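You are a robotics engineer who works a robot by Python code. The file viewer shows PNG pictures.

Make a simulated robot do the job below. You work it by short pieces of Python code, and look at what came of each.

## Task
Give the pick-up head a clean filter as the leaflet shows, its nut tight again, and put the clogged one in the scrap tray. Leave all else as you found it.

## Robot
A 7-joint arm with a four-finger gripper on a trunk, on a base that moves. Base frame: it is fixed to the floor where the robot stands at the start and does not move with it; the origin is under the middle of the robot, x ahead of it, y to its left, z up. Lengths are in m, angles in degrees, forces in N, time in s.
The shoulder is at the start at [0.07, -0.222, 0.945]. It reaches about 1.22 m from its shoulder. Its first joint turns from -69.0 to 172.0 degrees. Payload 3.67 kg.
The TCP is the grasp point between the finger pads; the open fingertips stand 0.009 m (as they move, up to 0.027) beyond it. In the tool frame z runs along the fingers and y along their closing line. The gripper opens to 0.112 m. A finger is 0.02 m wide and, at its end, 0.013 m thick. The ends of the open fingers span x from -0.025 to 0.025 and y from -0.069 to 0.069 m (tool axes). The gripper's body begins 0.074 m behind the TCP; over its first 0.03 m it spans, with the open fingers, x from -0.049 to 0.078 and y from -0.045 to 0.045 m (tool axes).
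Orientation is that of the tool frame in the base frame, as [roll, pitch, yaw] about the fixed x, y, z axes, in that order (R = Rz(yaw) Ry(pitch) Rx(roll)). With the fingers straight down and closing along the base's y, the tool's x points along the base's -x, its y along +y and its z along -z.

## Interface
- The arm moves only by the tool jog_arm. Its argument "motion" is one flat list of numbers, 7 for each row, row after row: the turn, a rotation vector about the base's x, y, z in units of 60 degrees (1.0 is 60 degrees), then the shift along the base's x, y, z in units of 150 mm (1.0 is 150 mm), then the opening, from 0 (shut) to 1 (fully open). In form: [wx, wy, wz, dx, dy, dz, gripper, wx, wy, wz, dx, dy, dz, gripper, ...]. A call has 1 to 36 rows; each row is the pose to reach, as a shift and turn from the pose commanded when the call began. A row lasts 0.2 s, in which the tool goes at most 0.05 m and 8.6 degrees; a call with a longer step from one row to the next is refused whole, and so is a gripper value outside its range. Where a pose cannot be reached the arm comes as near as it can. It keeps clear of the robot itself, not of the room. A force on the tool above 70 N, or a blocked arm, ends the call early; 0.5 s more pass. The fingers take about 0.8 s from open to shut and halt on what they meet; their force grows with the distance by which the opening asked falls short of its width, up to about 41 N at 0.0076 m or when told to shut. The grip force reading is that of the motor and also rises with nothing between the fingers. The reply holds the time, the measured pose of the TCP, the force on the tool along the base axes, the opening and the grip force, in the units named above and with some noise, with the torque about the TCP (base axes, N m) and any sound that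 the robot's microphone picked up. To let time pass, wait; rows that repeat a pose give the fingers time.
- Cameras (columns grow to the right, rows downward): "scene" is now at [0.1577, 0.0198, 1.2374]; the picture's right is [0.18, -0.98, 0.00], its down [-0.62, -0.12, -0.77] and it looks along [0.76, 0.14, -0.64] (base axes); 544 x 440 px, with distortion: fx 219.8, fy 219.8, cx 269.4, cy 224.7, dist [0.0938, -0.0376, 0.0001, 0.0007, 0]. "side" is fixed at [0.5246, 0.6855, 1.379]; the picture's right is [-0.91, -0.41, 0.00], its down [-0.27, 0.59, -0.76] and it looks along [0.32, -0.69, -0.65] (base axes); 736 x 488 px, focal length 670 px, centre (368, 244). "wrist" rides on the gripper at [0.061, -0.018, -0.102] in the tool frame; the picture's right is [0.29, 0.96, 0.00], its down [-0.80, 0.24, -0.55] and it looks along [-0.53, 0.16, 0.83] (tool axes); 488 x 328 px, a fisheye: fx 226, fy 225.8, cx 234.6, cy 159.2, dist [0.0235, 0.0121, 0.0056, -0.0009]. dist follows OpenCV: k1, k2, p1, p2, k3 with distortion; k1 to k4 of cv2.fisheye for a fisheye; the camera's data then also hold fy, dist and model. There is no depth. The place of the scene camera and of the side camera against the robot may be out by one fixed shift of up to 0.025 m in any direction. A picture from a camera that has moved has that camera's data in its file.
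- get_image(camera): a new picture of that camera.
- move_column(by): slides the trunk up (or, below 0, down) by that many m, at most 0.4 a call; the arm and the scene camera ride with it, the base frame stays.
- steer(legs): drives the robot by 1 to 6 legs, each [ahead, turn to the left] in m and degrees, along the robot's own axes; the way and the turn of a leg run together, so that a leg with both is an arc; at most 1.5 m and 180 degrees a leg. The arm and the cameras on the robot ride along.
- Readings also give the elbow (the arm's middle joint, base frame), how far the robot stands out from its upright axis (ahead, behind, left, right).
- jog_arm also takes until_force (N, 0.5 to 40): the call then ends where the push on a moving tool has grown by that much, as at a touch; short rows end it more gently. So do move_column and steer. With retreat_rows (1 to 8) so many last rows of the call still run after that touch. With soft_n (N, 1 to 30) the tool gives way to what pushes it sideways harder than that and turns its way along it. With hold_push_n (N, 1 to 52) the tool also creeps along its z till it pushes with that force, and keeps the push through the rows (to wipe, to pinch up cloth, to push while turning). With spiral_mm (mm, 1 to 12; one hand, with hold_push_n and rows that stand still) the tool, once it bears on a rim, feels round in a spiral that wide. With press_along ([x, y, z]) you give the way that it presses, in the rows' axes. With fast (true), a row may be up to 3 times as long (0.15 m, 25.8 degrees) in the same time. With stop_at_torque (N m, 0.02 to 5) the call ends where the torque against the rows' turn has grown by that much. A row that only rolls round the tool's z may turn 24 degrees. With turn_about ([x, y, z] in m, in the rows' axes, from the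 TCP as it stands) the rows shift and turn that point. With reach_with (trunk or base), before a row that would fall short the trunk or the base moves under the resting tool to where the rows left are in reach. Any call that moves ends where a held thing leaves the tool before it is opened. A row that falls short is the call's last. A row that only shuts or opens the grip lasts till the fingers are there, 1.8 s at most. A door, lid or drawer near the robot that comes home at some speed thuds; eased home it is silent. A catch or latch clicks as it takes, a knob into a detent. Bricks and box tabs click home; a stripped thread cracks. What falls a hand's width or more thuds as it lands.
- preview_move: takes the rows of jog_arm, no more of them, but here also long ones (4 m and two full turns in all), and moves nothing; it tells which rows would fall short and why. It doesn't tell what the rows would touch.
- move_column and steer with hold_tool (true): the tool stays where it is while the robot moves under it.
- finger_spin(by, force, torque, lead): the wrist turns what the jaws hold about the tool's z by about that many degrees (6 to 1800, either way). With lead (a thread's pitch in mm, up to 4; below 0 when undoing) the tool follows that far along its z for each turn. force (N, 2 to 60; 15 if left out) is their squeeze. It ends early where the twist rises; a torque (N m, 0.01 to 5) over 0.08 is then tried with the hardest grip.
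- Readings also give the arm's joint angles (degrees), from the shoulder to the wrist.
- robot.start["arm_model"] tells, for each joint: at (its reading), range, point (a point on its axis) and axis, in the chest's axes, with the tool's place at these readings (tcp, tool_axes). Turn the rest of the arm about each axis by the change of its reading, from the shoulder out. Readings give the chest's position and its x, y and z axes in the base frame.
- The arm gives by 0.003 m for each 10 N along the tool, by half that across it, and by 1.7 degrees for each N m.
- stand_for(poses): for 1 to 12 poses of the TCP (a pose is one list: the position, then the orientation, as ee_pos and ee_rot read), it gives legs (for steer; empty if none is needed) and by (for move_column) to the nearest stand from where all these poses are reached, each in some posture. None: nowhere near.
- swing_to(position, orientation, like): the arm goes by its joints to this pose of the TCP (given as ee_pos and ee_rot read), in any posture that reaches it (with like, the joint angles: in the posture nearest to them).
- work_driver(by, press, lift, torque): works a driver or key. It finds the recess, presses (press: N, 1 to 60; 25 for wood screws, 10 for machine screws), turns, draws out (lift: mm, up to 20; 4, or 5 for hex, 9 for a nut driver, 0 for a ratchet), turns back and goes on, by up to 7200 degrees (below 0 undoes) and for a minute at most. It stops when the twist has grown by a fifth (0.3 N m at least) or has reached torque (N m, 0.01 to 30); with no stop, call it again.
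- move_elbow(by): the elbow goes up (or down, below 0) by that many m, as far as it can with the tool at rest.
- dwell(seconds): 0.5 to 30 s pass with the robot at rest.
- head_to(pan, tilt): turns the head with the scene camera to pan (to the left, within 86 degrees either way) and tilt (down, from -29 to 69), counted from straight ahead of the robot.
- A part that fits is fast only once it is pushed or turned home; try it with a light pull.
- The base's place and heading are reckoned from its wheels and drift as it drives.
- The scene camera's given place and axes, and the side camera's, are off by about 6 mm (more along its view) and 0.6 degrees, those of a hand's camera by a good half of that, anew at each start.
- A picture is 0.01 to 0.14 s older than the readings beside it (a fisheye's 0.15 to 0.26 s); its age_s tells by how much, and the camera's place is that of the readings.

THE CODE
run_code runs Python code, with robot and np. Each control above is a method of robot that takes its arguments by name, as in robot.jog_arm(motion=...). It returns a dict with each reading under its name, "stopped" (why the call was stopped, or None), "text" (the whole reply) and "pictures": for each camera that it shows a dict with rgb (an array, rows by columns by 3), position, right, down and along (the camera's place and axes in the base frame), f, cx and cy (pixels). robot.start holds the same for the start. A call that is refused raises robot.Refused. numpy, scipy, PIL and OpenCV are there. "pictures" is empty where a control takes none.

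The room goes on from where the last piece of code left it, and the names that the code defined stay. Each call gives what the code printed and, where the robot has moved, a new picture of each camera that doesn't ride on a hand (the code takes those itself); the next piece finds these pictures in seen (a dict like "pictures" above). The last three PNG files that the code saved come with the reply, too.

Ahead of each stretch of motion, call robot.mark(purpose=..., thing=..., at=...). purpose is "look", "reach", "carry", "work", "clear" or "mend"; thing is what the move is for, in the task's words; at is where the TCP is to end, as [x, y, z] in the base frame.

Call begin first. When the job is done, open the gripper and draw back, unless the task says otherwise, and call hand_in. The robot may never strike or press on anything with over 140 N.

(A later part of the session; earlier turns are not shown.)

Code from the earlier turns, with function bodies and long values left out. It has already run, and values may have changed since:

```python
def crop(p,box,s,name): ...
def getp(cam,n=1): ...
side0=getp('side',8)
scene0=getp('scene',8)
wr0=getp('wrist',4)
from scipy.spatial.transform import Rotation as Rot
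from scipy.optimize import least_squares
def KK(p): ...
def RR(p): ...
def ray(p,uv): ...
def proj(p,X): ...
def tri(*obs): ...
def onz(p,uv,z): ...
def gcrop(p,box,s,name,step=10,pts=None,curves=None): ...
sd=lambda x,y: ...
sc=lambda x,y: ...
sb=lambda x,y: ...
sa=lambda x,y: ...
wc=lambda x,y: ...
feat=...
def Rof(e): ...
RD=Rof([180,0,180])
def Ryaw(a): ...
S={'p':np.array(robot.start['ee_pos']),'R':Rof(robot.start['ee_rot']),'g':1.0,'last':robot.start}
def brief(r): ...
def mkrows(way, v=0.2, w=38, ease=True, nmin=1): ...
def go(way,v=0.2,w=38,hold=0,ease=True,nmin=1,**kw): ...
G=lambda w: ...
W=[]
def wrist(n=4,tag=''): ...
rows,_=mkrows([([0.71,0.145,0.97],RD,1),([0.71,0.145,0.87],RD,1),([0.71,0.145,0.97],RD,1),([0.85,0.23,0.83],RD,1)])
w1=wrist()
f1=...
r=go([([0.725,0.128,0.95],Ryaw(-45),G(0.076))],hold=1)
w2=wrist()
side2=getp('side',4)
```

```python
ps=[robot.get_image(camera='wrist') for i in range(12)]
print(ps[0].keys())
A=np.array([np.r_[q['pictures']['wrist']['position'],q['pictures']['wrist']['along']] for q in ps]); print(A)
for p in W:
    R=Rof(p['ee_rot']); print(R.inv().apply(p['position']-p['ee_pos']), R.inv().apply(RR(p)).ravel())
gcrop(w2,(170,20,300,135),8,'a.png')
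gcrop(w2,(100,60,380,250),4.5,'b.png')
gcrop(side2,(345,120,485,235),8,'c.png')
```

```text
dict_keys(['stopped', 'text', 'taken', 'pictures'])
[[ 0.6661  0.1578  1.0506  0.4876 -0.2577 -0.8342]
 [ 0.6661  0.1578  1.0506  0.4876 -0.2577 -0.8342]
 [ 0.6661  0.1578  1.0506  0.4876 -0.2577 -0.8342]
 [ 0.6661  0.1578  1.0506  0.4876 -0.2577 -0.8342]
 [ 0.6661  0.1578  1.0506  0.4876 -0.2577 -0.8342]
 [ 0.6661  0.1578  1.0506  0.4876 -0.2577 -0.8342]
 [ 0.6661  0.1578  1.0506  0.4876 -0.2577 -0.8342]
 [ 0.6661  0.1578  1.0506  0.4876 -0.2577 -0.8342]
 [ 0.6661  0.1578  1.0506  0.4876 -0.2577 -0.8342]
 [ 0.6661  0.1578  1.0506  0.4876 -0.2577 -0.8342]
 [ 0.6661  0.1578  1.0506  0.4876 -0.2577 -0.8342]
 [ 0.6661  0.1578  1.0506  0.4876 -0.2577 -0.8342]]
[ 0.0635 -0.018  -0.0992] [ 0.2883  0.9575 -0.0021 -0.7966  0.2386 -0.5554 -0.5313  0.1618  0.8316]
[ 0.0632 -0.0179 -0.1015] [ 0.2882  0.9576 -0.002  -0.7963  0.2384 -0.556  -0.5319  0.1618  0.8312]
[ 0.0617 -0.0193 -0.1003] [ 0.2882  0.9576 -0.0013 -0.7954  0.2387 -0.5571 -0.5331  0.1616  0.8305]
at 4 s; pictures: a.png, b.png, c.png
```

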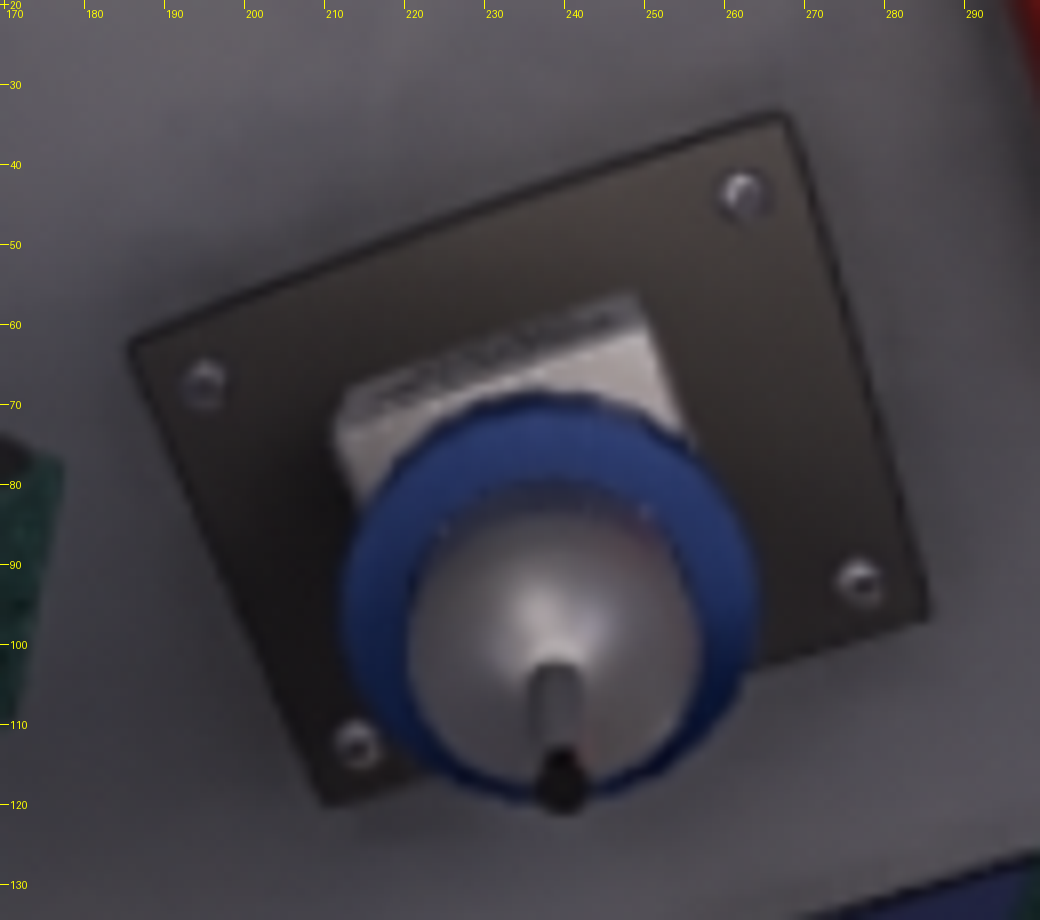

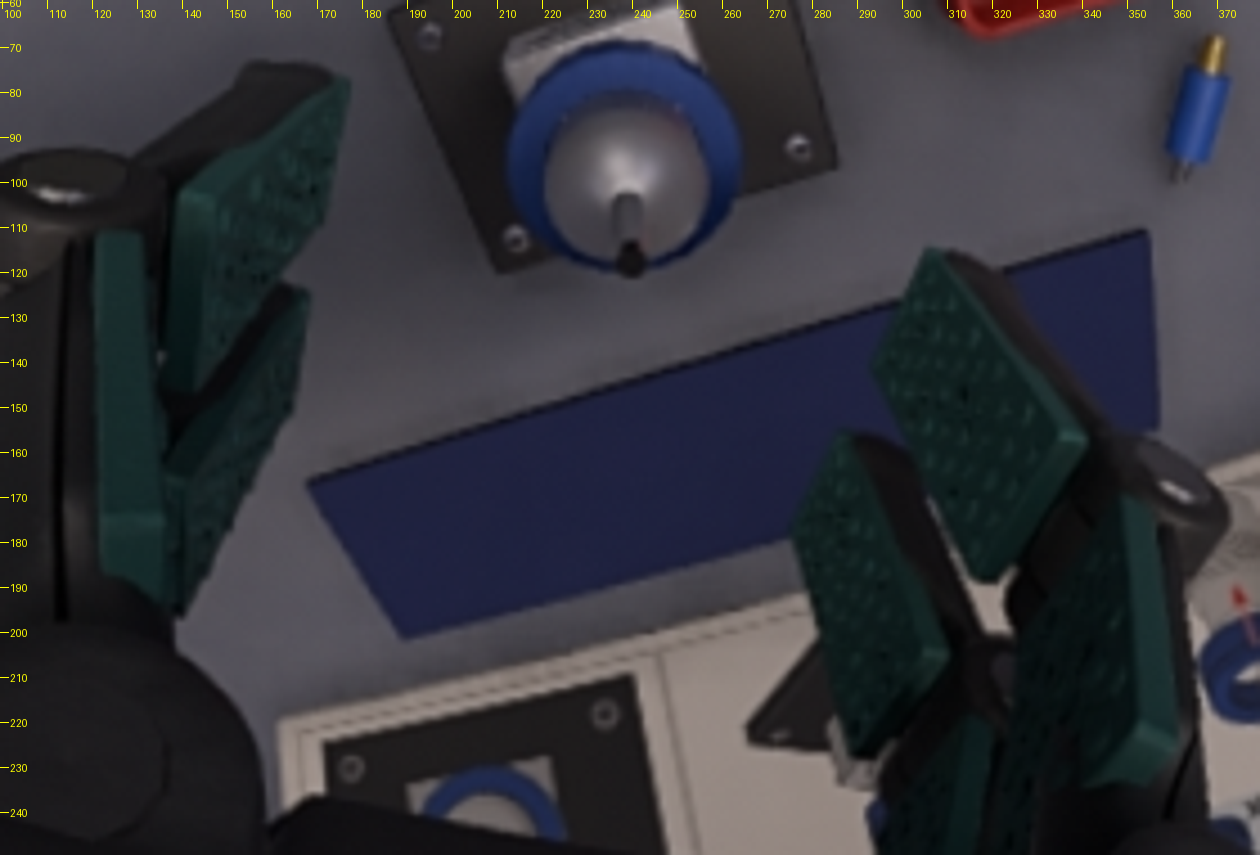

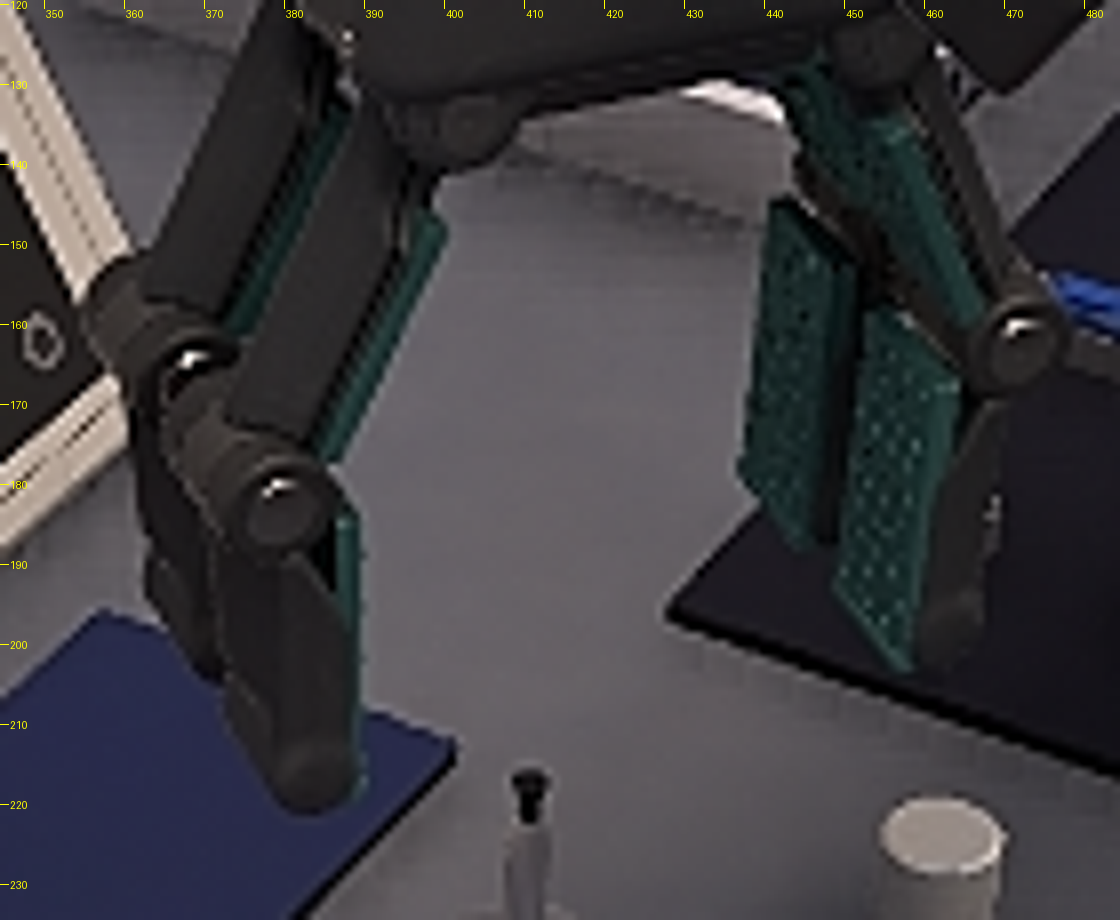

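```python
CM=np.array([0.061,-0.018,-0.102])
M=np.mean([Rof(p['ee_rot']).inv().apply(RR(p)) for p in W],0); u,s_,vt=np.linalg.svd(M); CR=u@vt  # rows: camera axes in tool frame
def tool(p):
    R=RR(p).T@CR; return np.array(p['position'])-R@CM,R
for p in W: print(tool(p)[0],p['ee_pos'])
cv=lambda o,s:(lambda x,y:(o[0]+x/s-.5,o[1]+y/s-.5))
a2=cv((170,20),8); b2=cv((100,60),4.5); c2=cv((345,120),8); a1=cv((130,60),9); b0=cv((0,110),6); s9=cv((200,170),9)
OBS=[]
def add(p,kind,d):
    for k,uv in d.items(): OBS.append((p,kind,k,np.array(uv,float)))
add(side0,'side',{k:v[0] for k,v in feat.items()}); add(side0,'side',{'scrBL':sd(149,823),'plug':(132,364),'pFL':sd(527,1062),'pFR':sd(840,654),'pBL':sd(65,848)})
add(scene0,'scene',{k:v[1] for k,v in feat.items()}); add(scene0,'scene',{'scrBR':s9(683,374)})
add(wr0,'wrist',{'filt':b0(51,195),'matFR':b0(131,371),'matBR':b0(158,508),'leafR':b0(50,486),'tip':b0(186,612)})
add(w1,'wrist',{'tip':a1(274,881),'filt':f1['filt'],'scrFL':a1(782,403),'scrFR':a1(295,211),'scrBL':a1(641,720),'scrBR':a1(194,546),'matFL':f1['matFL'],'matBL':f1['matBL'],'leafL':f1['leafL'],'plug':wc(641,571),'pBL':a1(679,777),'pBR':a1(132,571),'pFL':a1(864,372),'pFR':a1(262,137)})
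add(w2,'wrist',{'tip':a2(563,790),'scrFL':a2(743,195),'scrFR':a2(204,384),'scrBL':a2(860,583),'scrBR':a2(357,745),'pBL':a2(932,619),'pBR':a2(324,809),'pFL':a2(787,113),'pFR':a2(127,350),
 'matFL':b2(1148,232),'matFR':b2(306,484),'matBR':b2(403,641),'leafR':b2(277,719),'leafL':wc(947,375),'plug':wc(994,374)})
# pad corners: (picture, kind, pose picture, sx, outer, sy, top, uv)
FO=[]
for (sx,o,sy,t),uv in {(1,1,-1,0):(349,82),(1,0,-1,0):(328,218),(-1,0,-1,0):(311,294),(-1,1,-1,0):(293,412),(1,1,1,0):(926,249),(1,0,1,0):(872,365),(-1,0,1,0):(839,433),(-1,1,1,0):(790,530),
  (1,1,-1,1):(212,203),(1,0,-1,1):(197,392),(-1,0,-1,1):(190,482),(-1,1,-1,1):(183,615),(1,1,1,1):(1070,438),(1,0,1,1):(980,580),(-1,0,1,1):(930,655),(-1,1,1,1):(852,758)}.items(): FO.append((w2,'wrist',w2,sx,o,sy,t,np.array(b2(*uv))))
for (sx,o,sy,t),uv in {(1,1,-1,0):(903,671),(1,0,-1,0):(835,588),(-1,0,-1,0):(803,551),(-1,1,-1,0):(738,468),(1,1,1,0):(364,795),(-1,1,-1,1):(768,205),(1,0,-1,1):(868,312),(1,1,-1,1):(945,385),(1,1,1,1):(358,517)}.items(): FO.append((side2,'side',w2,sx,o,sy,t,np.array(c2(*uv))))
def corr(p,kind,x):
    q=dict(p); R=RR(p)
    if kind=='wrist':
        T,Rt=tool(p); q['position']=p['position']+Rt@x[0:3]; R=Rot.from_rotvec(x[3:6]).as_matrix()@R
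    else:
        i=6 if kind=='side' else 12
        q['position']=p['position']+x[i:i+3]+x[18:21]; R=Rot.from_rotvec(x[i+3:i+6]).as_matrix()@R
    q['right'],q['down'],q['along']=R; return q
def BA():
    global CX,PT,FG
    names=sorted({o[2] for o in OBS}); X0=[tri(*[(o[0],o[3]) for o in OBS if o[2]==n])[0] for n in names]
    fk=sorted({id(o[2]) for o in FO}); nf=3+2*len(fk)
    def res(x):
        pts=dict(zip(names,x[21+nf:].reshape(-1,3))); r=[]; cache={}
        def C(p,k):
            if id(p) not in cache: cache[id(p)]=corr(p,k,x)
            return cache[id(p)]
        for p,k,n,uv in OBS: r+=list((proj(C(p,k),pts[n])[0]-uv)/0.5)
        xo,xi,L=x[21:24]
        for p,k,pp,sx,o,sy,t,uv in FO:
            j=24+2*fk.index(id(pp)); T,Rt=tool(pp)
            X=T+Rt@np.array([sx*(xo if o else xi),sy*(pp['op']/2+x[j+1]),x[j]-t*L])
            r+=list((proj(C(p,k),X)[0]-uv)/(1.2 if k=='wrist' else .8))
        r+=list(x[0:3]/.003)+list(x[3:6]/.006)+list(x[6:9]/.006)+list(x[9:12]/.01)+list(x[12:15]/.006)+list(x[15:18]/.01)+list(x[18:21]/.015)+list(x[25:21+nf:2]/.0005)
        for grp in (['matFL','matFR','matBL','matBR'],['scrFL','scrFR','scrBL','scrBR'],['pFL','pFR','pBL','pBR']):
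            z=np.array([pts[g][2] for g in grp]); r+=list((z-z.mean())/.0003)
        return np.array(r)
    x0=np.r_[np.zeros(21),.024,.006,.035,[.02,0]*len(fk),np.ravel(X0)]
    s=least_squares(res,x0,loss='soft_l1',x_scale=.001); x=s.x
    CX=x[:21]; FG=x[21:21+nf]; PT=dict(zip(names,x[21+nf:].reshape(-1,3)))
    print('rms',np.sqrt(np.mean(s.fun**2))); print(CX.reshape(-1,3)); print('fingers',FG)
    for n in names: print(n,PT[n])
    for i,o in enumerate(OBS):
        e=s.fun[2*i:2*i+2]*.5
        if np.abs(e).max()>1: print('res',o[1],o[2],e)
    print('screw centre',np.mean([PT[k] for k in ['scrFL','scrFR','scrBL','scrBR']],0),'plate',np.mean([PT[k] for k in ['pFL','pFR','pBL','pBR']],0))
BA()
```

```text
[0.5135 0.3729 0.9581] [0.5161 0.3729 0.961 ]
[0.651  0.1852 0.9835] [0.6532 0.1851 0.984 ]
[0.7216 0.1279 0.9482] [0.7229 0.1284 0.9499]
rms 0.8340356313306782
[[-0.0018  0.002  -0.0005]
 [-0.002   0.0034 -0.0017]
 [ 0.0029 -0.0013 -0.0031]
 [ 0.0024 -0.0109 -0.0095]
 [-0.0015  0.0003  0.001 ]
 [ 0.0056 -0.0167 -0.0139]
 [ 0.0078 -0.0067 -0.017 ]]
fingers [0.0242 0.0056 0.0449 0.0186 0.0011]
filt [ 0.6984 -0.0027  0.807 ]
leafL [0.9406 0.3102 0.7852]
leafR [ 0.8768 -0.1041  0.7858]
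leafTL [1.0869 0.2885 1.0459]
matBL [0.9017 0.246  0.7857]
matBR [ 0.8619 -0.0299  0.7857]
matFL [0.8313 0.2555 0.7857]
matFR [ 0.7892 -0.0189  0.7857]
pBL [0.7695 0.1746 0.7905]
pBR [0.7547 0.0771 0.7905]
pFL [0.6921 0.1866 0.7905]
pFR [0.6778 0.0893 0.7905]
plug [0.9591 0.3502 0.7869]
scrBL [0.7593 0.1665 0.792 ]
scrBR [0.7472 0.0877 0.792 ]
scrFL [0.6999 0.1759 0.7919]
scrFR [0.688  0.0966 0.792 ]
tip [0.7245 0.1321 0.9062]
res wrist tip [-0.0378  1.0577]
res wrist matFL [-0.7634  1.3133]
res wrist leafL [-1.169   1.3217]
res wrist leafR [1.1352 0.6445]
res wrist plug [ 0.2032 -1.0075]
screw centre [0.7236 0.1317 0.792 ] plate [0.7235 0.1319 0.7905]
at 4 s; pictures: none, as the robot has not moved
```

```python
S['p']=S['p']+tool(wr0)[0]-wr0['ee_pos']
H=np.array([0.7237,0.1318])
cs=lambda p:corr(p,'side',CX); cw=lambda p:corr(p,'wrist',CX); cc=lambda p:corr(p,'scene',CX)
def circ(c,z,r,n=48):
    a=np.linspace(0,2*np.pi,n,endpoint=False); return np.c_[c[0]+r*np.cos(a),c[1]+r*np.sin(a),np.full(n,z)]
def axz(p,uv,c=None,r=0):
    c=H if c is None else np.array(c[:2]); o,d=ray(p,uv); n=np.linalg.norm(d[:2]); t=(c-o[:2])@d[:2]/n**2
    X=o+d*t; off=(d[0]*(X[1]-c[1])-d[1]*(X[0]-c[0]))/n
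    if r: t-=np.sign(r)*np.sqrt(max(r*r-off*off,0))/n
    return round(float(o[2]+d[2]*t),4),round(float(off),4)
s0=cs(side0)
for n,uv,r in [('nutL',sd(312,425),0),('nutR',sd(641,425),0),('nut top front',sd(476,520),.0225),('nut bot front',sd(474,598),.0225),('nozL',sd(376,340),0),('nozR',sd(586,345),0),('noz/nut front',sd(478,484),.0145),('noz line',sd(478,420),.0145),('stem base',sd(485,298),.003),('bodyL',sd(346,600),0),('bodyR',sd(586,605),0),('body bot',sd(466,683),.017)]:
    print(n,axz(s0,uv,r=r))
F=PT['filt']
print('filter',axz(s0,sd(839,195),F),axz(s0,sd(965,197),F),axz(s0,sd(890,349),F,.01))
mod=lambda p:[proj(p,circ(H,z,r)) for z,r in [(0.853,.0225),(0.838,.0225),(0.853,.0145),(0.87,.0145),(0.906,.0025)]]
gcrop(side0,(350,200,480,340),8,'a.png',curves=mod(s0)+[proj(s0,circ(F,z,.01,24)) for z in (0.807,0.783)])
gcrop(w2,(170,20,300,135),8,'b.png',curves=mod(cw(w2)))
gcrop(w1,(130,60,250,180),8,'c.png',curves=mod(cw(w1)))
```

```text
nutL (0.8542, 0.0231)
nutR (0.8575, -0.0236)
nut top front (0.8571, -0.001)
nut bot front (0.8423, -0.0013)
nozL (0.8702, 0.0144)
nozR (0.8713, -0.0151)
noz/nut front (0.8567, -0.001)
noz line (0.8686, -0.0005)
stem base (0.8811, -0.0006)
bodyL (0.82, 0.0175)
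bodyR (0.8217, -0.0177)
body bot (0.8204, -0.0008)
filter (0.805, 0.0099) (0.8075, -0.0105) (0.7815, -0.0013)
at 4 s; pictures: a.png, b.png, c.png
```

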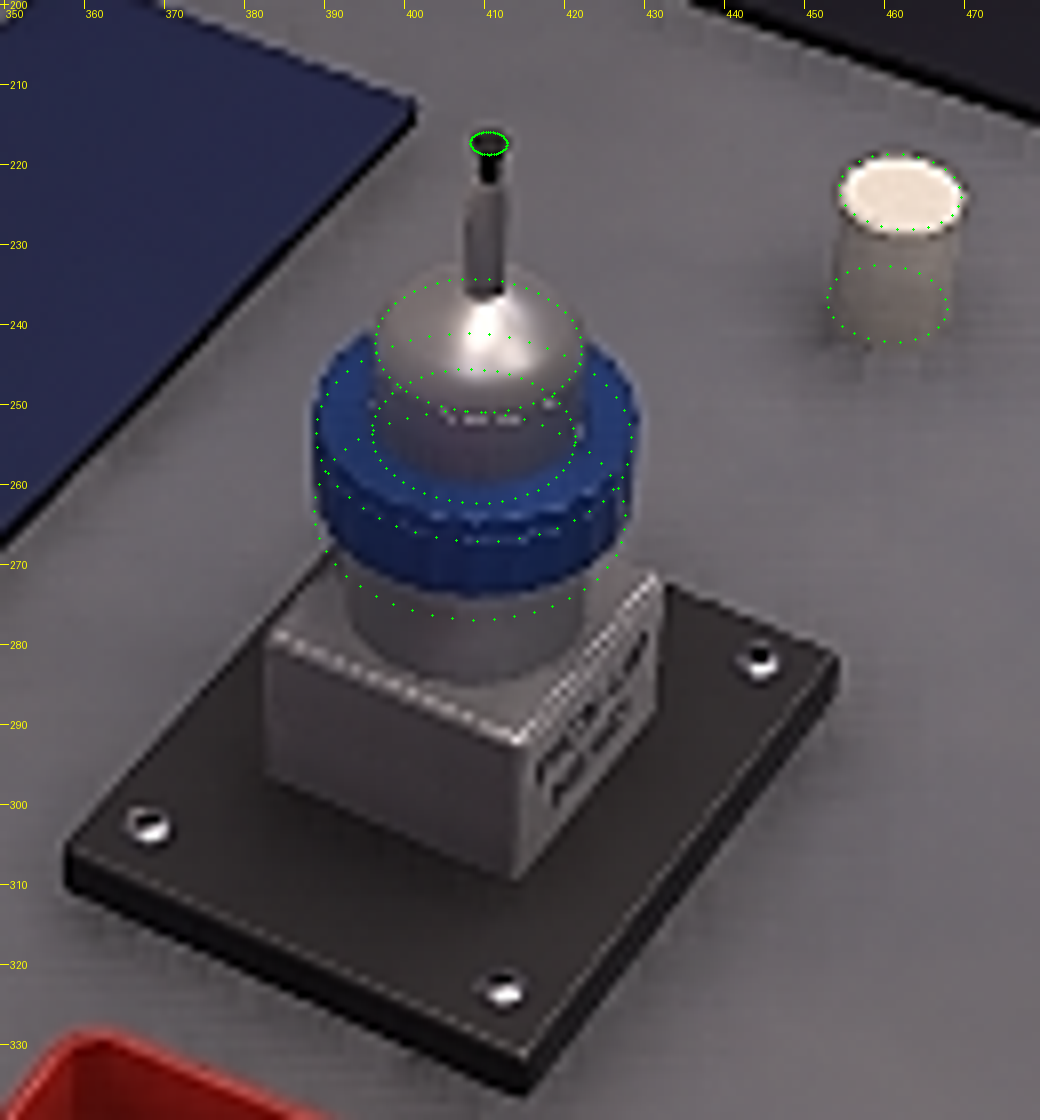

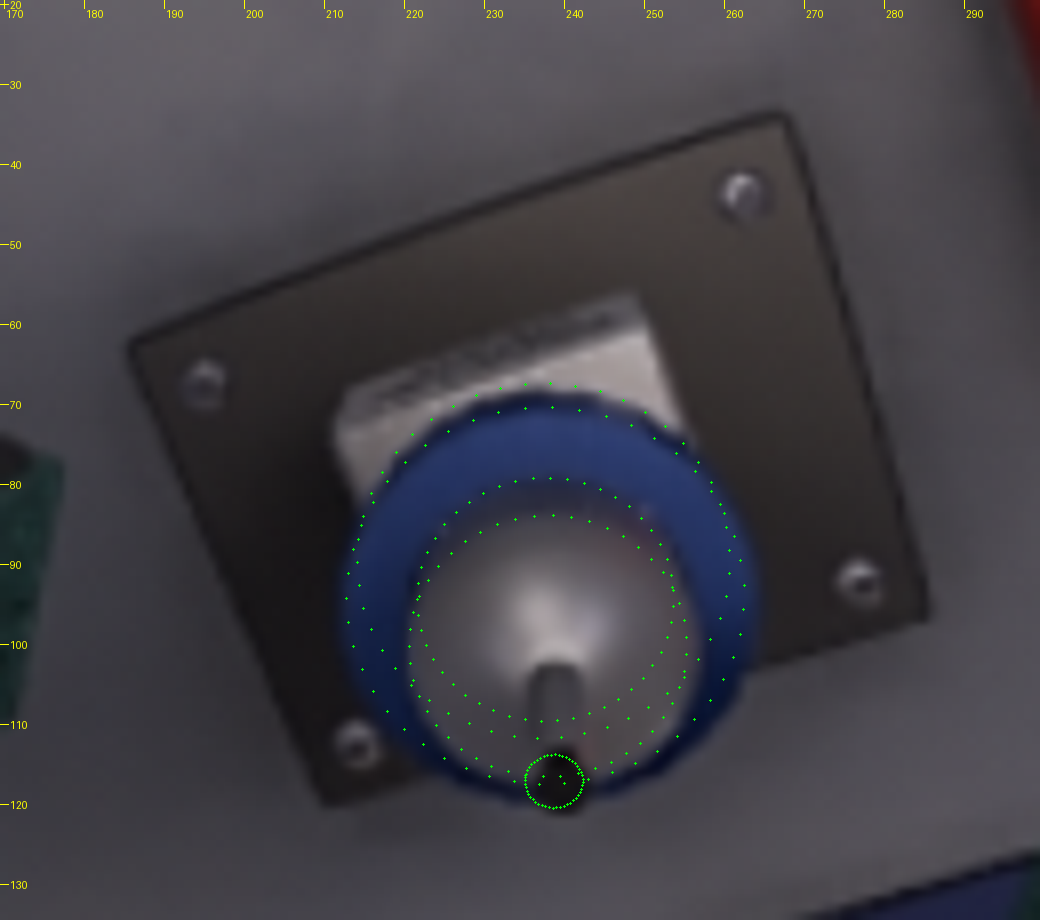

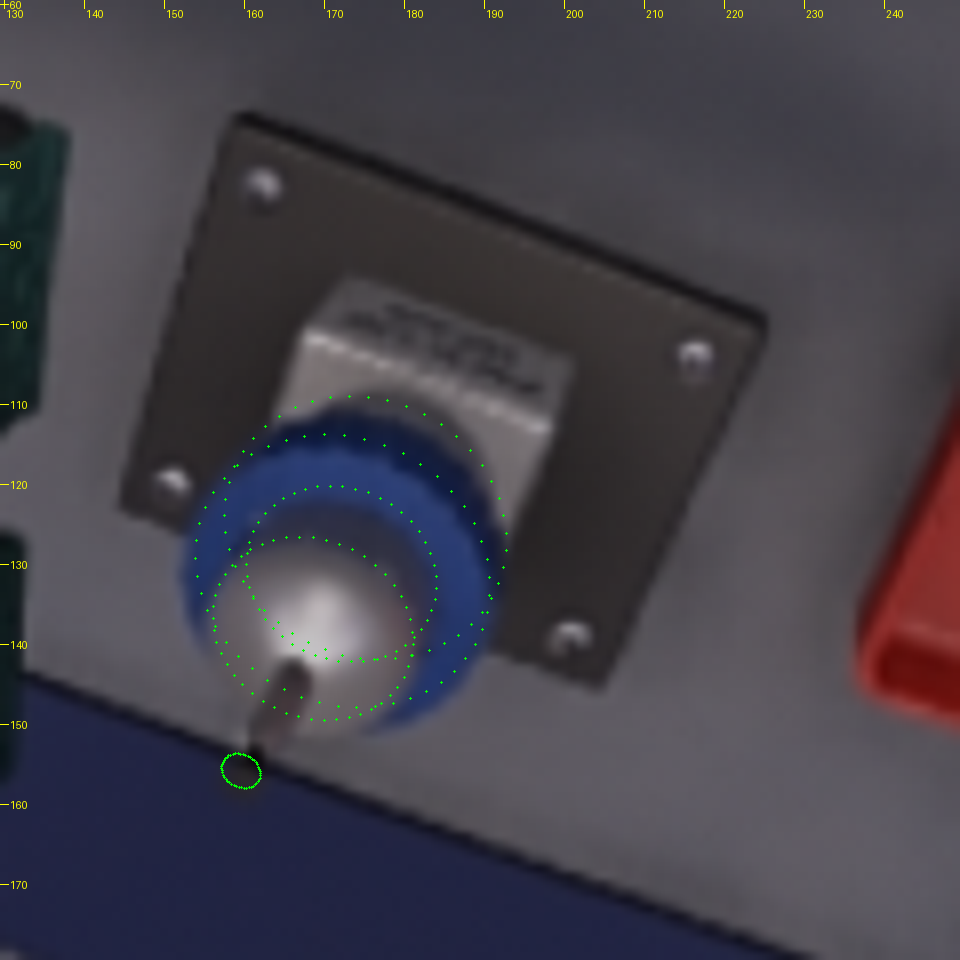

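```python
H=np.array([0.724,0.132])
robot.mark(purpose='reach',thing='nut of the pick-up head',at=[0.725,0.132,0.870])
r=go([([H[0]+.0004,H[1],0.868],Ryaw(-45),G(0.060))],v=0.1,hold=1)
w3=wrist(); side3=getp('side',4); print(tool(w3))
def padpts(pp,zt,L=.045):
    T,Rt=tool(pp)
    return np.array([T+Rt@np.array([sx*x,sy*(pp['op']/2+.001),zt-t*L]) for sx in(1,-1) for x in (.0242,.0056) for sy in (1,-1) for t in (0,1)])
mod=lambda p:[proj(p,circ(H,z,r)) for z,r in [(0.8575,.023),(0.842,.023),(0.8575,.015),(0.906,.0025)]]
gcrop(w3,(110,20,380,250),4.5,'a.png',curves=mod(cw(w3)),pts=proj(cw(w3),np.r_[padpts(w3,.0215),[PT[k] for k in PT if k[:3]=='scr']]))
gcrop(side3,(345,180,485,320),7,'b.png',curves=mod(cs(side3)),pts=proj(cs(side3),padpts(w3,.0215)))
```

```text
t 5.5 pos [0.7273, 0.1329, 0.8708] rot [-180.0, -0.3, 134.8] F [-0.3, -0.3, -0.3] M [-0.02, -0.02, 0.03] op 0.0592 gf 0.1 stop None
(array([0.7251, 0.1335, 0.8692]), array([[-0.7043,  0.7099, -0.0048],
       [ 0.7099,  0.7043,  0.0044],
       [ 0.0065, -0.0003, -1.    ]]))
at 6 s; pictures: scene, side, a.png, b.png
```

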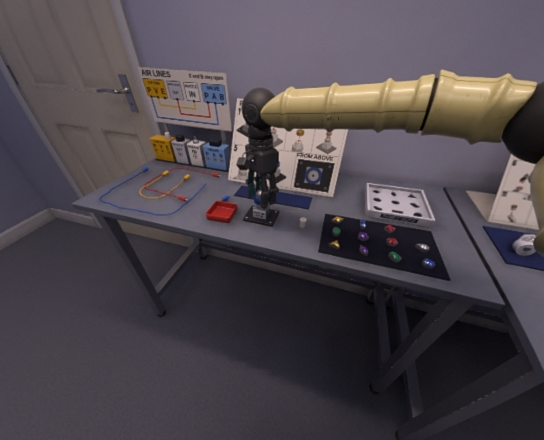

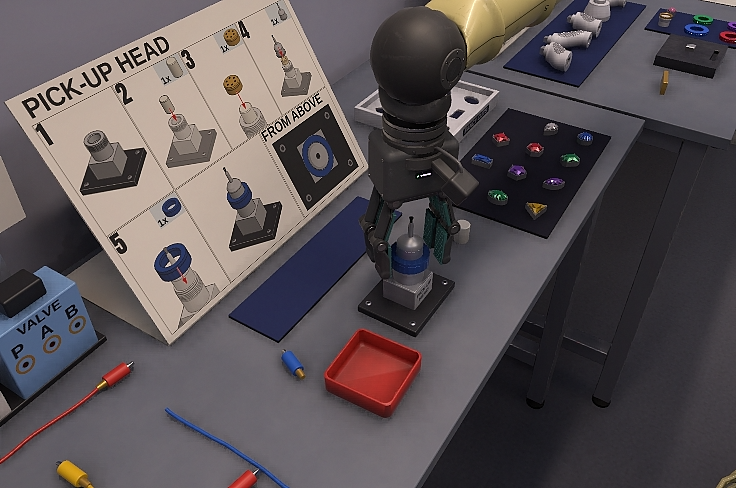

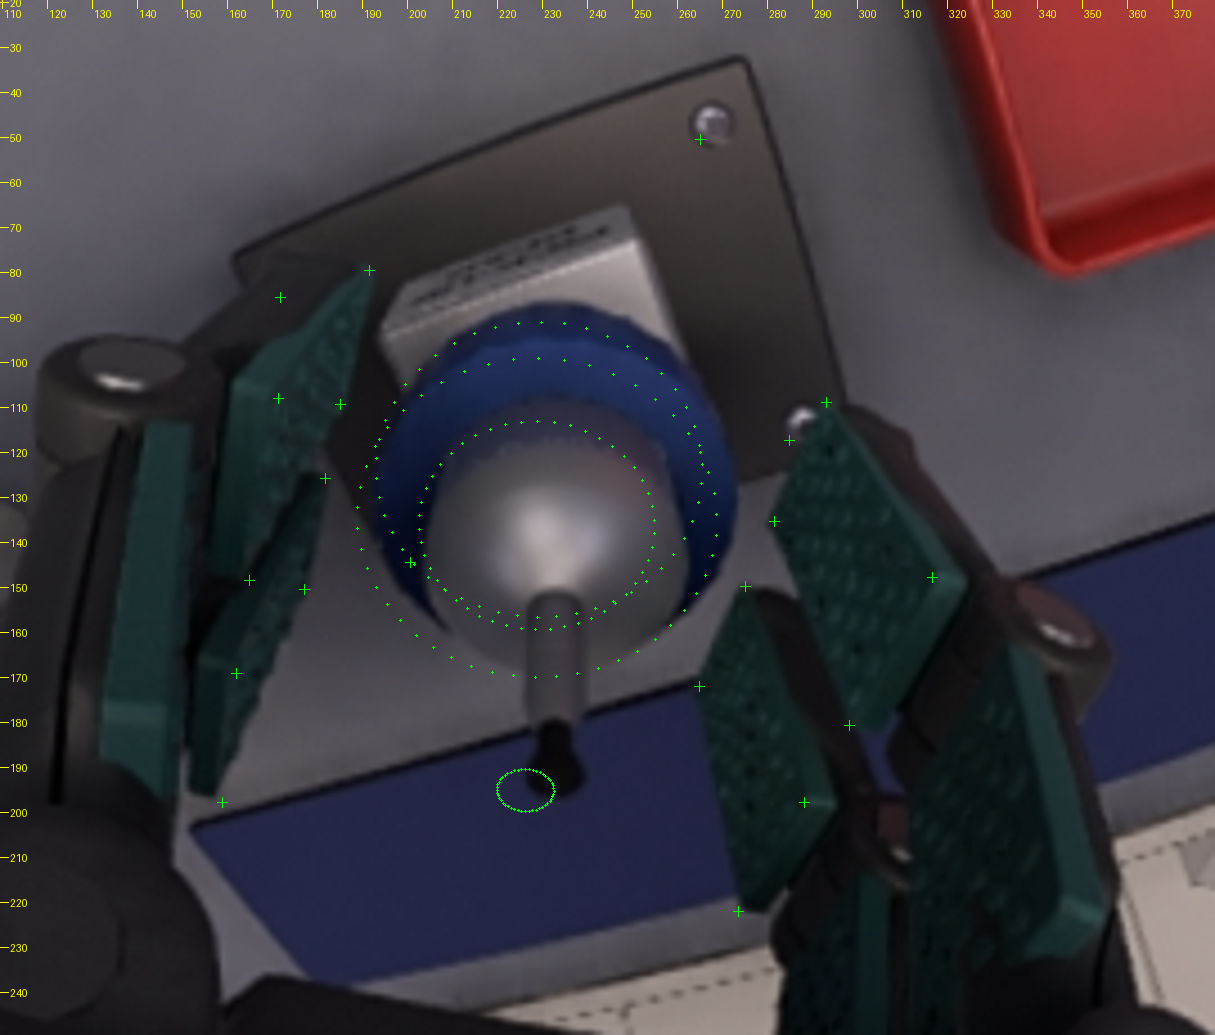

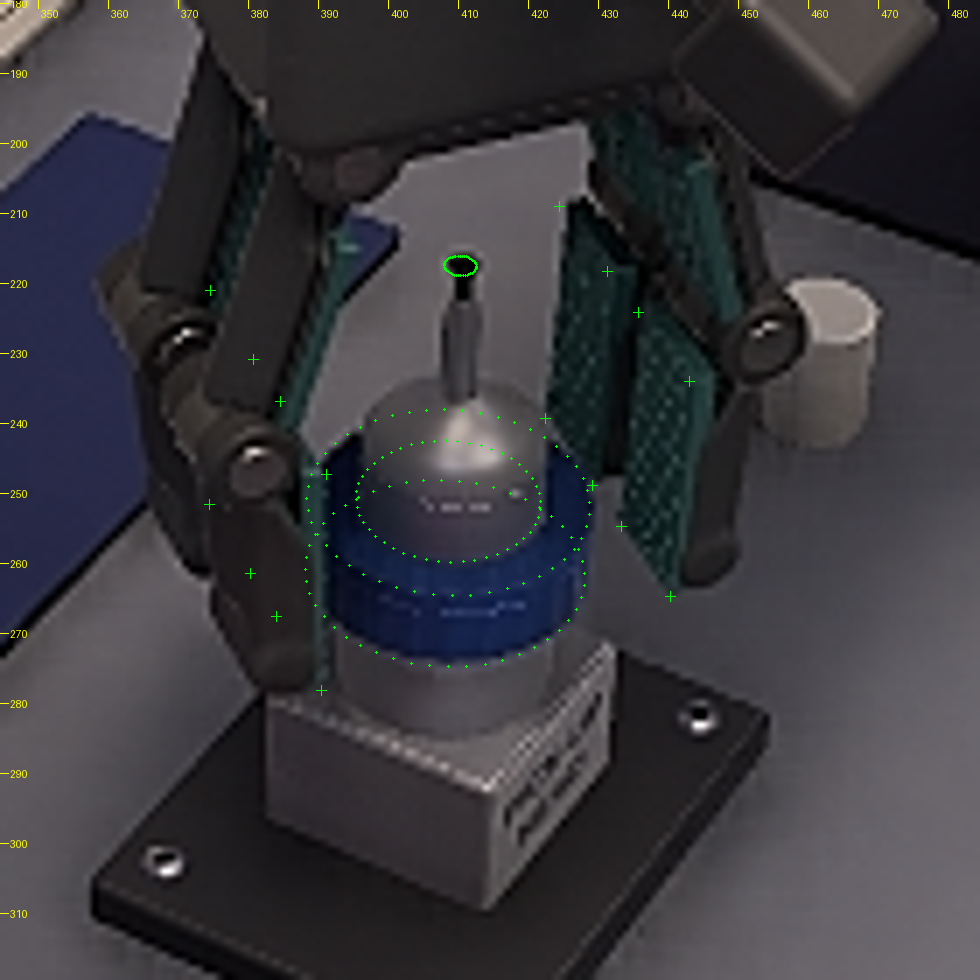

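```python
a3=cv((110,20),4.5); b3=cv((345,180),7)
add(w3,'wrist',{'tip':a3(556,775),'scrFL':a3(712,124),'pFL':a3(748,59),'pFR':a3(231,262),'matFR':a3(189,829),'bFL':a3(636,240),'bFR':a3(381,335)})
add(w2,'wrist',{'bFL':a2(648,326),'bFR':a2(333,433)})
add(w1,'wrist',{'bFL':a1(620,481),'bFR':a1(342,375)})
add(side0,'side',{'bFL':sd(516,741),'bFR':sd(659,573)})
for (sx,o,sy,t),uv in {(1,1,-1,0):(373,270),(1,0,-1,0):(347,405),(-1,0,-1,0):(326,476),(-1,1,-1,0):(304,592),(1,1,1,0):(826,403),(1,0,1,0):(770,521),(-1,0,1,0):(738,590),(-1,1,1,0):(697,686),
  (1,1,-1,1):(265,390),(1,0,-1,1):(241,578),(-1,0,-1,1):(224,662),(-1,1,-1,1):(212,795),(1,1,1,1):(950,580),(1,0,1,1):(862,730),(-1,0,1,1):(820,803),(-1,1,1,1):(747,910)}.items(): FO.append((w3,'wrist',w3,sx,o,sy,t,np.array(a3(*uv))))
for (sx,o,sy,t),uv in {(1,1,-1,0):(675,590),(1,0,-1,0):(622,522),(-1,1,-1,1):(568,203),(1,1,-1,1):(703,378),(1,1,1,0):(324,684)}.items(): FO.append((side3,'side',w3,sx,o,sy,t,np.array(b3(*uv))))
def toolc(p,e=None):
    T,R=tool(p); e=p.get('e',np.zeros(6)) if e is None else e
    return T+e[:3],Rot.from_rotvec(e[3:]).as_matrix()@R
def wcam(p,x,e=None):
    T,R=toolc(p,e); q=dict(p); q['position']=T+R@(CM+x[:3]); q['right'],q['down'],q['along']=Rot.from_rotvec(x[3:6]).as_matrix()@CR@R.T; return q
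cw=lambda p:wcam(p,CX)
def BA():
    global CX,PT,FG,H
    names=sorted({o[2] for o in OBS}); X0=[tri(*[(o[0],o[3]) for o in OBS if o[2]==n])[0] for n in names]
    fk=list(dict.fromkeys(id(o[2]) for o in FO)); nf=5+len(fk)
    ws=list({id(o[0]):o[0] for o in OBS if o[1]=='wrist'}.values()); wi={id(p):21+nf+6*i for i,p in enumerate(ws)}; n0=21+nf+6*len(ws)
    def res(x):
        pts=dict(zip(names,x[n0:].reshape(-1,3))); r=[]; cache={}
        E=lambda p:x[wi[id(p)]:wi[id(p)]+6]
        def C(p,k):
            if id(p) not in cache: cache[id(p)]=wcam(p,x,E(p)) if k=='wrist' else corr(p,k,x)
            return cache[id(p)]
        for p,k,n,uv in OBS: r+=list((proj(C(p,k),pts[n])[0]-uv)/0.5)
        xo,xi,L,y0,y1=x[21:26]; TT={id(p):toolc(p,E(p)) for p in ws}
        for p,k,pp,sx,o,sy,t,uv in FO:
            j=26+fk.index(id(pp)); T,Rt=TT[id(pp)]
            X=T+Rt@np.array([sx*(xo if o else xi),sy*(pp['op']/2+(y1 if t else y0)),x[j]-t*L])
            r+=list((proj(C(p,k),X)[0]-uv)/(1. if k=='wrist' else .8))
        r+=list(x[0:3]/.003)+list(x[3:6]/.006)+list(x[6:9]/.006)+list(x[9:12]/.01)+list(x[12:15]/.006)+list(x[15:18]/.01)+list(x[18:21]/.015)+[y0/.0007,(xo-.0245)/.0007]
        for p in ws: r+=list(E(p)[:3]/.0012)+list(E(p)[3:]/.003)
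        for grp in (['matFL','matFR','matBL','matBR'],['scrFL','scrFR','scrBL','scrBR'],['pFL','pFR','pBL','pBR'],['bFL','bFR']):
            z=np.array([pts[g][2] for g in grp]); r+=list((z-z.mean())/.0003)
        r+=list((np.mean([pts[k] for k in ['scrFL','scrFR','scrBL','scrBR']],0)-pts['tip'])[:2]/.0005)
        return np.array(r)
    x0=np.r_[np.zeros(21),.024,.006,.04,0,0,[.02]*len(fk),np.zeros(6*len(ws)),np.ravel(X0)]
    s=least_squares(res,x0,x_scale=.001,max_nfev=8); x=s.x
    CX=x[:21]; FG=x[21:21+nf]; PT=dict(zip(names,x[n0:].reshape(-1,3)))
    print('rms',np.sqrt(np.mean(s.fun**2))); print(CX.reshape(-1,3)); print('fingers',FG)
    for p in ws: p['e']=x[wi[id(p)]:wi[id(p)]+6]; print('e',p['e'],toolc(p)[0],p['ee_pos'])
    for n in names: print(n,PT[n])
    for i,o in enumerate(OBS):
        e=s.fun[2*i:2*i+2]*.5
        if np.abs(e).max()>1: print('res',o[1],o[2],e)
    print('screw centre',np.mean([PT[k] for k in ['scrFL','scrFR','scrBL','scrBR']],0),'plate',np.mean([PT[k] for k in ['pFL','pFR','pBL','pBR']],0))
import time; t0=time.time(); BA(); print(time.time()-t0, S['p'])
```

```text
rms 0.5605271435025772
[[-0.0008  0.0006 -0.0007]
 [ 0.0037 -0.0039  0.0019]
 [-0.0002  0.0001 -0.0025]
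 [ 0.0015 -0.0023 -0.0057]
 [ 0.0008 -0.0013 -0.0003]
 [ 0.0018 -0.0112 -0.008 ]
 [ 0.0041 -0.0075 -0.0172]]
fingers [0.0246 0.0056 0.0444 0.0007 0.0028 0.0189 0.0219]
e [-0.0001  0.0001  0.0005 -0.0015  0.0007 -0.0029] [0.5134 0.373  0.9586] [0.5161 0.3729 0.961 ]
e [-0.001   0.0005 -0.0006  0.002  -0.0015 -0.002 ] [0.65   0.1857 0.9829] [0.6532 0.1851 0.984 ]
e [0.0001 0.0011 0.0001 0.0009 0.0029 0.0084] [0.7216 0.129  0.9484] [0.7229 0.1284 0.9499]
e [ 0.001  -0.0017  0.0001 -0.0005 -0.0016 -0.0021] [0.726  0.1318 0.8693] [0.7273 0.1329 0.8708]
bFL [0.7057 0.1573 0.8206]
bFR [0.6997 0.1159 0.8207]
filt [ 0.6988 -0.0005  0.8077]
leafL [0.9384 0.3148 0.787 ]
leafR [ 0.8791 -0.1009  0.7866]
leafTL [1.085  0.2938 1.0475]
matBL [0.9011 0.2494 0.7865]
matBR [ 0.8636 -0.0268  0.7866]
matFL [0.8298 0.2587 0.7865]
matFR [ 0.7905 -0.0158  0.7865]
pBL [0.7691 0.1769 0.7907]
pBR [0.7554 0.0792 0.7907]
pFL [0.6915 0.1881 0.7907]
pFR [0.6782 0.0905 0.7907]
plug [0.9567 0.3549 0.7891]
scrBL [0.7591 0.1687 0.7922]
scrBR [0.7477 0.0898 0.7921]
scrFL [0.6992 0.1774 0.7921]
scrFR [0.6882 0.098  0.7921]
tip [0.7238 0.1336 0.9065]
screw centre [0.7235 0.1335 0.7921] plate [0.7236 0.1337 0.7907]
1.8573484420776367 [0.7244 0.132  0.868 ]
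at 6 s; pictures: none, as the robot has not moved
```

```python
robot.mark(purpose='reach',thing='nut of the pick-up head',at=[0.724,0.134,0.869])
p=S['p']+[-0.0024,0.0018,-0.001]
r=go([(p,None,G(0.052))],nmin=2)
r=go([(None,None,G(0.040))],hold=3)
w4=wrist(); side4=getp('side',4); print(tool(w4)[0]); print(r['text'])
H=np.array([0.7236,0.1336])
def padpts(pp,zt,L=.0444):
    T,Rt=toolc(pp)
    return np.array([T+Rt@np.array([sx*x,sy*(pp['op']/2+(.0028 if t else .0007)),zt-t*L]) for sx in(1,-1) for x in (.0246,.0056) for sy in (1,-1) for t in (0,1)])
gcrop(w4,(110,20,380,250),4.5,'a.png',curves=mod(cw(w4)),pts=proj(cw(w4),np.r_[padpts(w4,.024),[PT[k] for k in PT if k[:3]=='scr']]))
gcrop(side4,(345,180,485,320),7,'b.png',curves=mod(cs(side4)),pts=proj(cs(side4),padpts(w4,.024)))
```

```text
t 6.4 pos [0.7251, 0.1336, 0.8702] rot [-180.0, -0.3, 134.8] F [0.2, 0.4, 0.1] M [0.0, -0.03, -0.01] op 0.0515 gf 0.0 stop None
t 7.9 pos [0.7252, 0.1334, 0.87] rot [179.9, -0.1, 134.7] F [-0.7, 1.0, 0.6] M [-0.06, 0.01, -0.03] op 0.0445 gf 20.4 stop None
[0.7219 0.1346 0.8677]
time_s: 7.9
ee_pos: [0.7252, 0.1334, 0.87]
ee_rot: [179.9, -0.1, 134.7]
ft_force: [-0.7, 1.0, 0.6]
mean force: [-0.53, 0.39, 0.42]
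moment: [-0.06, 0.01, -0.03]
opening: 0.0445
gripper_force: 20.4
joint angles: [112.5, 13.9, 77.2, 90.1, 111.9, 83.1, -62.3]
elbow: [0.5481, -0.3123, 1.1301]
joints allow a turn about the tool's z of: [260.0, -110.0]
trunk travel left (down, up): [-0.393, 0.447]
robot x, y, heading: [-0.002, 0.0035, 0.2]
stands out: [0.778, 0.28, 0.3, 0.393]
chest position: [-0.0005, -0.0003, 0.9451]
chest axes: [[1.0, 0.0, -0.0001], [0.0, 1.0, 0.0001], [0.0001, -0.0001, 1.0]]
head pan, tilt: [10.5, 39.4]
at 8 s; pictures: scene, side, a.png, b.png
```

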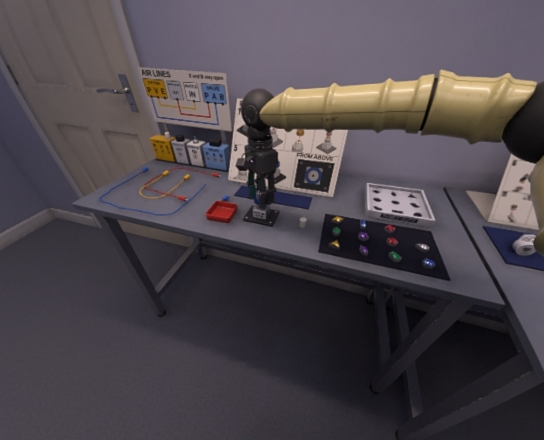

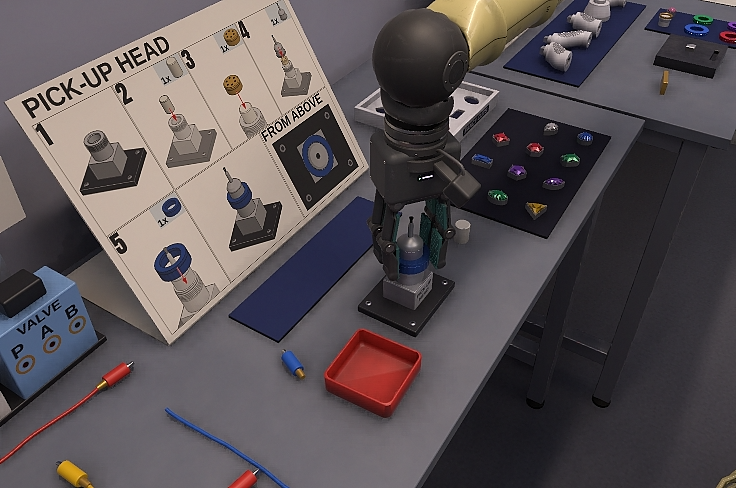

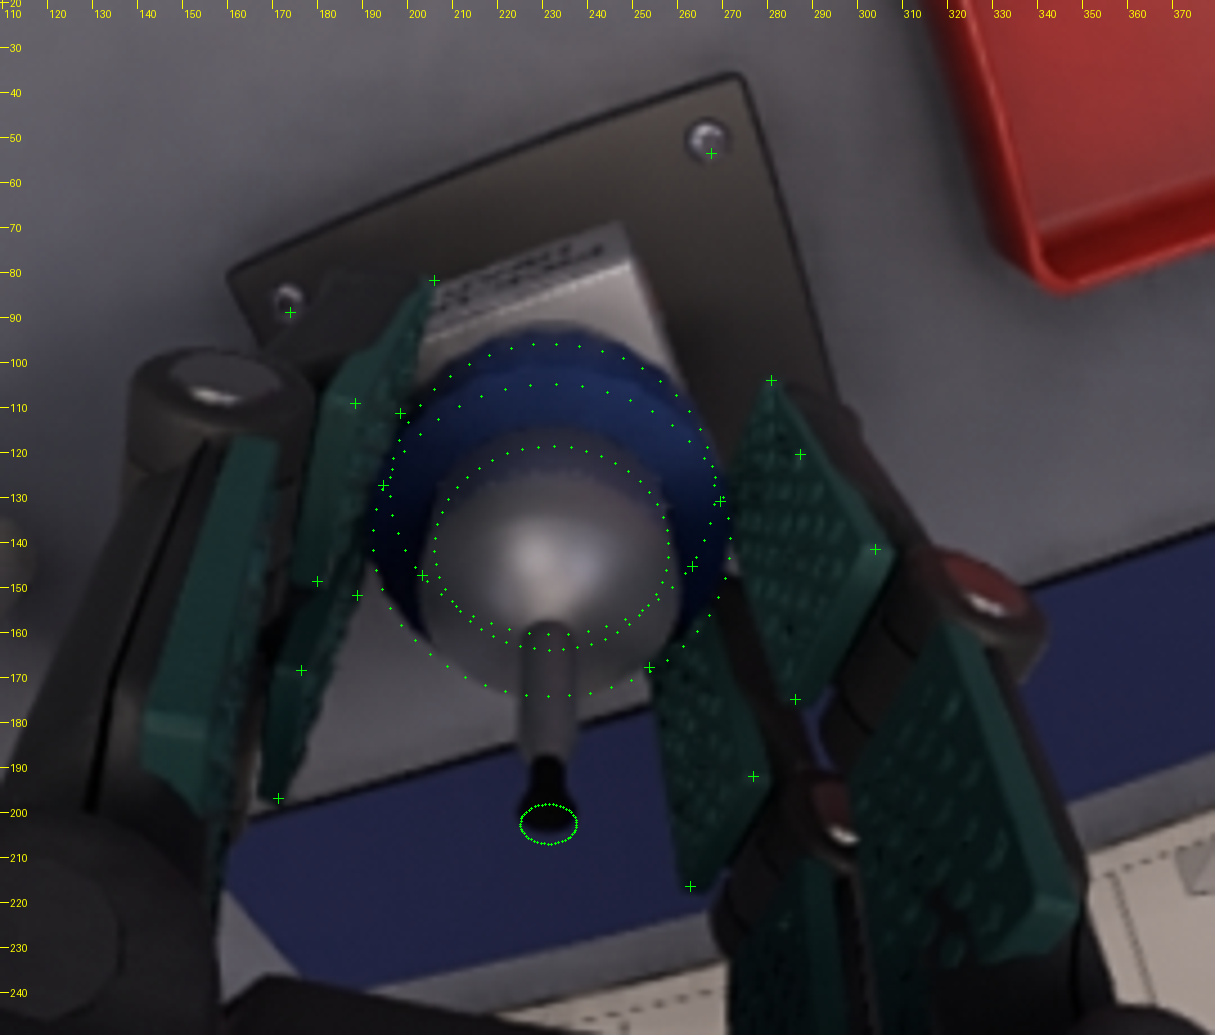

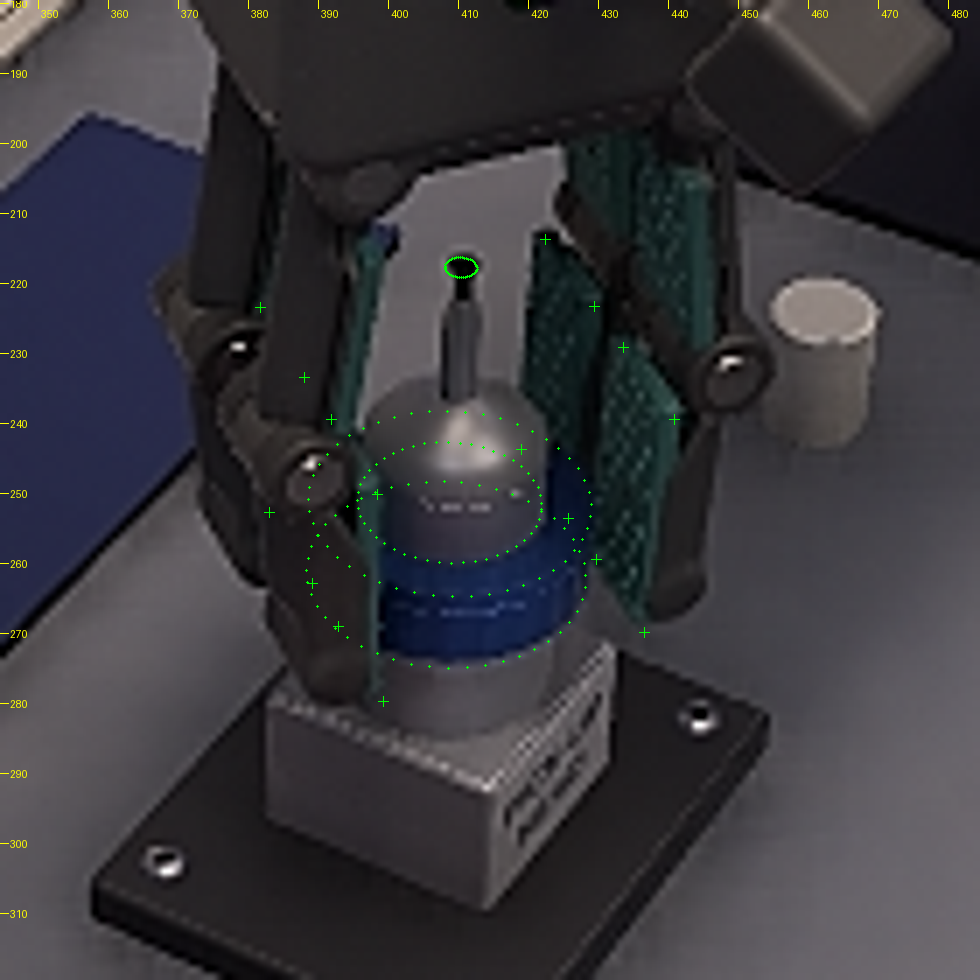

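```python
P_nut=S['p'].copy()
robot.mark(purpose='work',thing='nut of the pick-up head (undo)',at=[0.724,0.134,0.872])
r=robot.finger_spin(by=-360,force=20,torque=2.0,lead=-1.5); S['last']=r; print(r['text'])
w5=wrist(); side5=getp('side',4); print(tool(w5)[0])
gcrop(w5,(110,20,380,250),4.5,'a.png',curves=mod(cw(w5)),pts=proj(cw(w5),np.r_[padpts(w5,.023),[PT[k] for k in PT if k[:3]=='scr']]))
gcrop(side5,(345,180,485,320),7,'b.png',curves=mod(cs(side5)))
```

```text
time_s: 25.0
ee_pos: [0.7246, 0.1343, 0.8734]
ee_rot: [180.0, -0.4, 134.9]
ft_force: [-0.2, 0.2, 0.2]
mean force: [-0.76, 0.54, -2.45]
moment: [-0.01, -0.01, 0.0]
opening: 0.0665
gripper_force: 0.0
joint angles: [112.8, 13.9, 77.0, 89.9, 112.6, 83.2, -62.7]
elbow: [0.5464, -0.3133, 1.1366]
trunk travel left (down, up): [-0.393, 0.447]
robot x, y, heading: [-0.002, 0.0035, 0.2]
stands out: [0.779, 0.28, 0.3, 0.394]
chest position: [-0.0003, -0.0003, 0.9452]
chest axes: [[1.0, -0.0001, -0.0003], [0.0001, 1.0, 0.0002], [0.0003, -0.0002, 1.0]]
head pan, tilt: [10.5, 39.4]
fingers rolled: -360.0
strokes: 4
[0.7242 0.1352 0.8725]
at 25 s; pictures: scene, side, a.png, b.png
```

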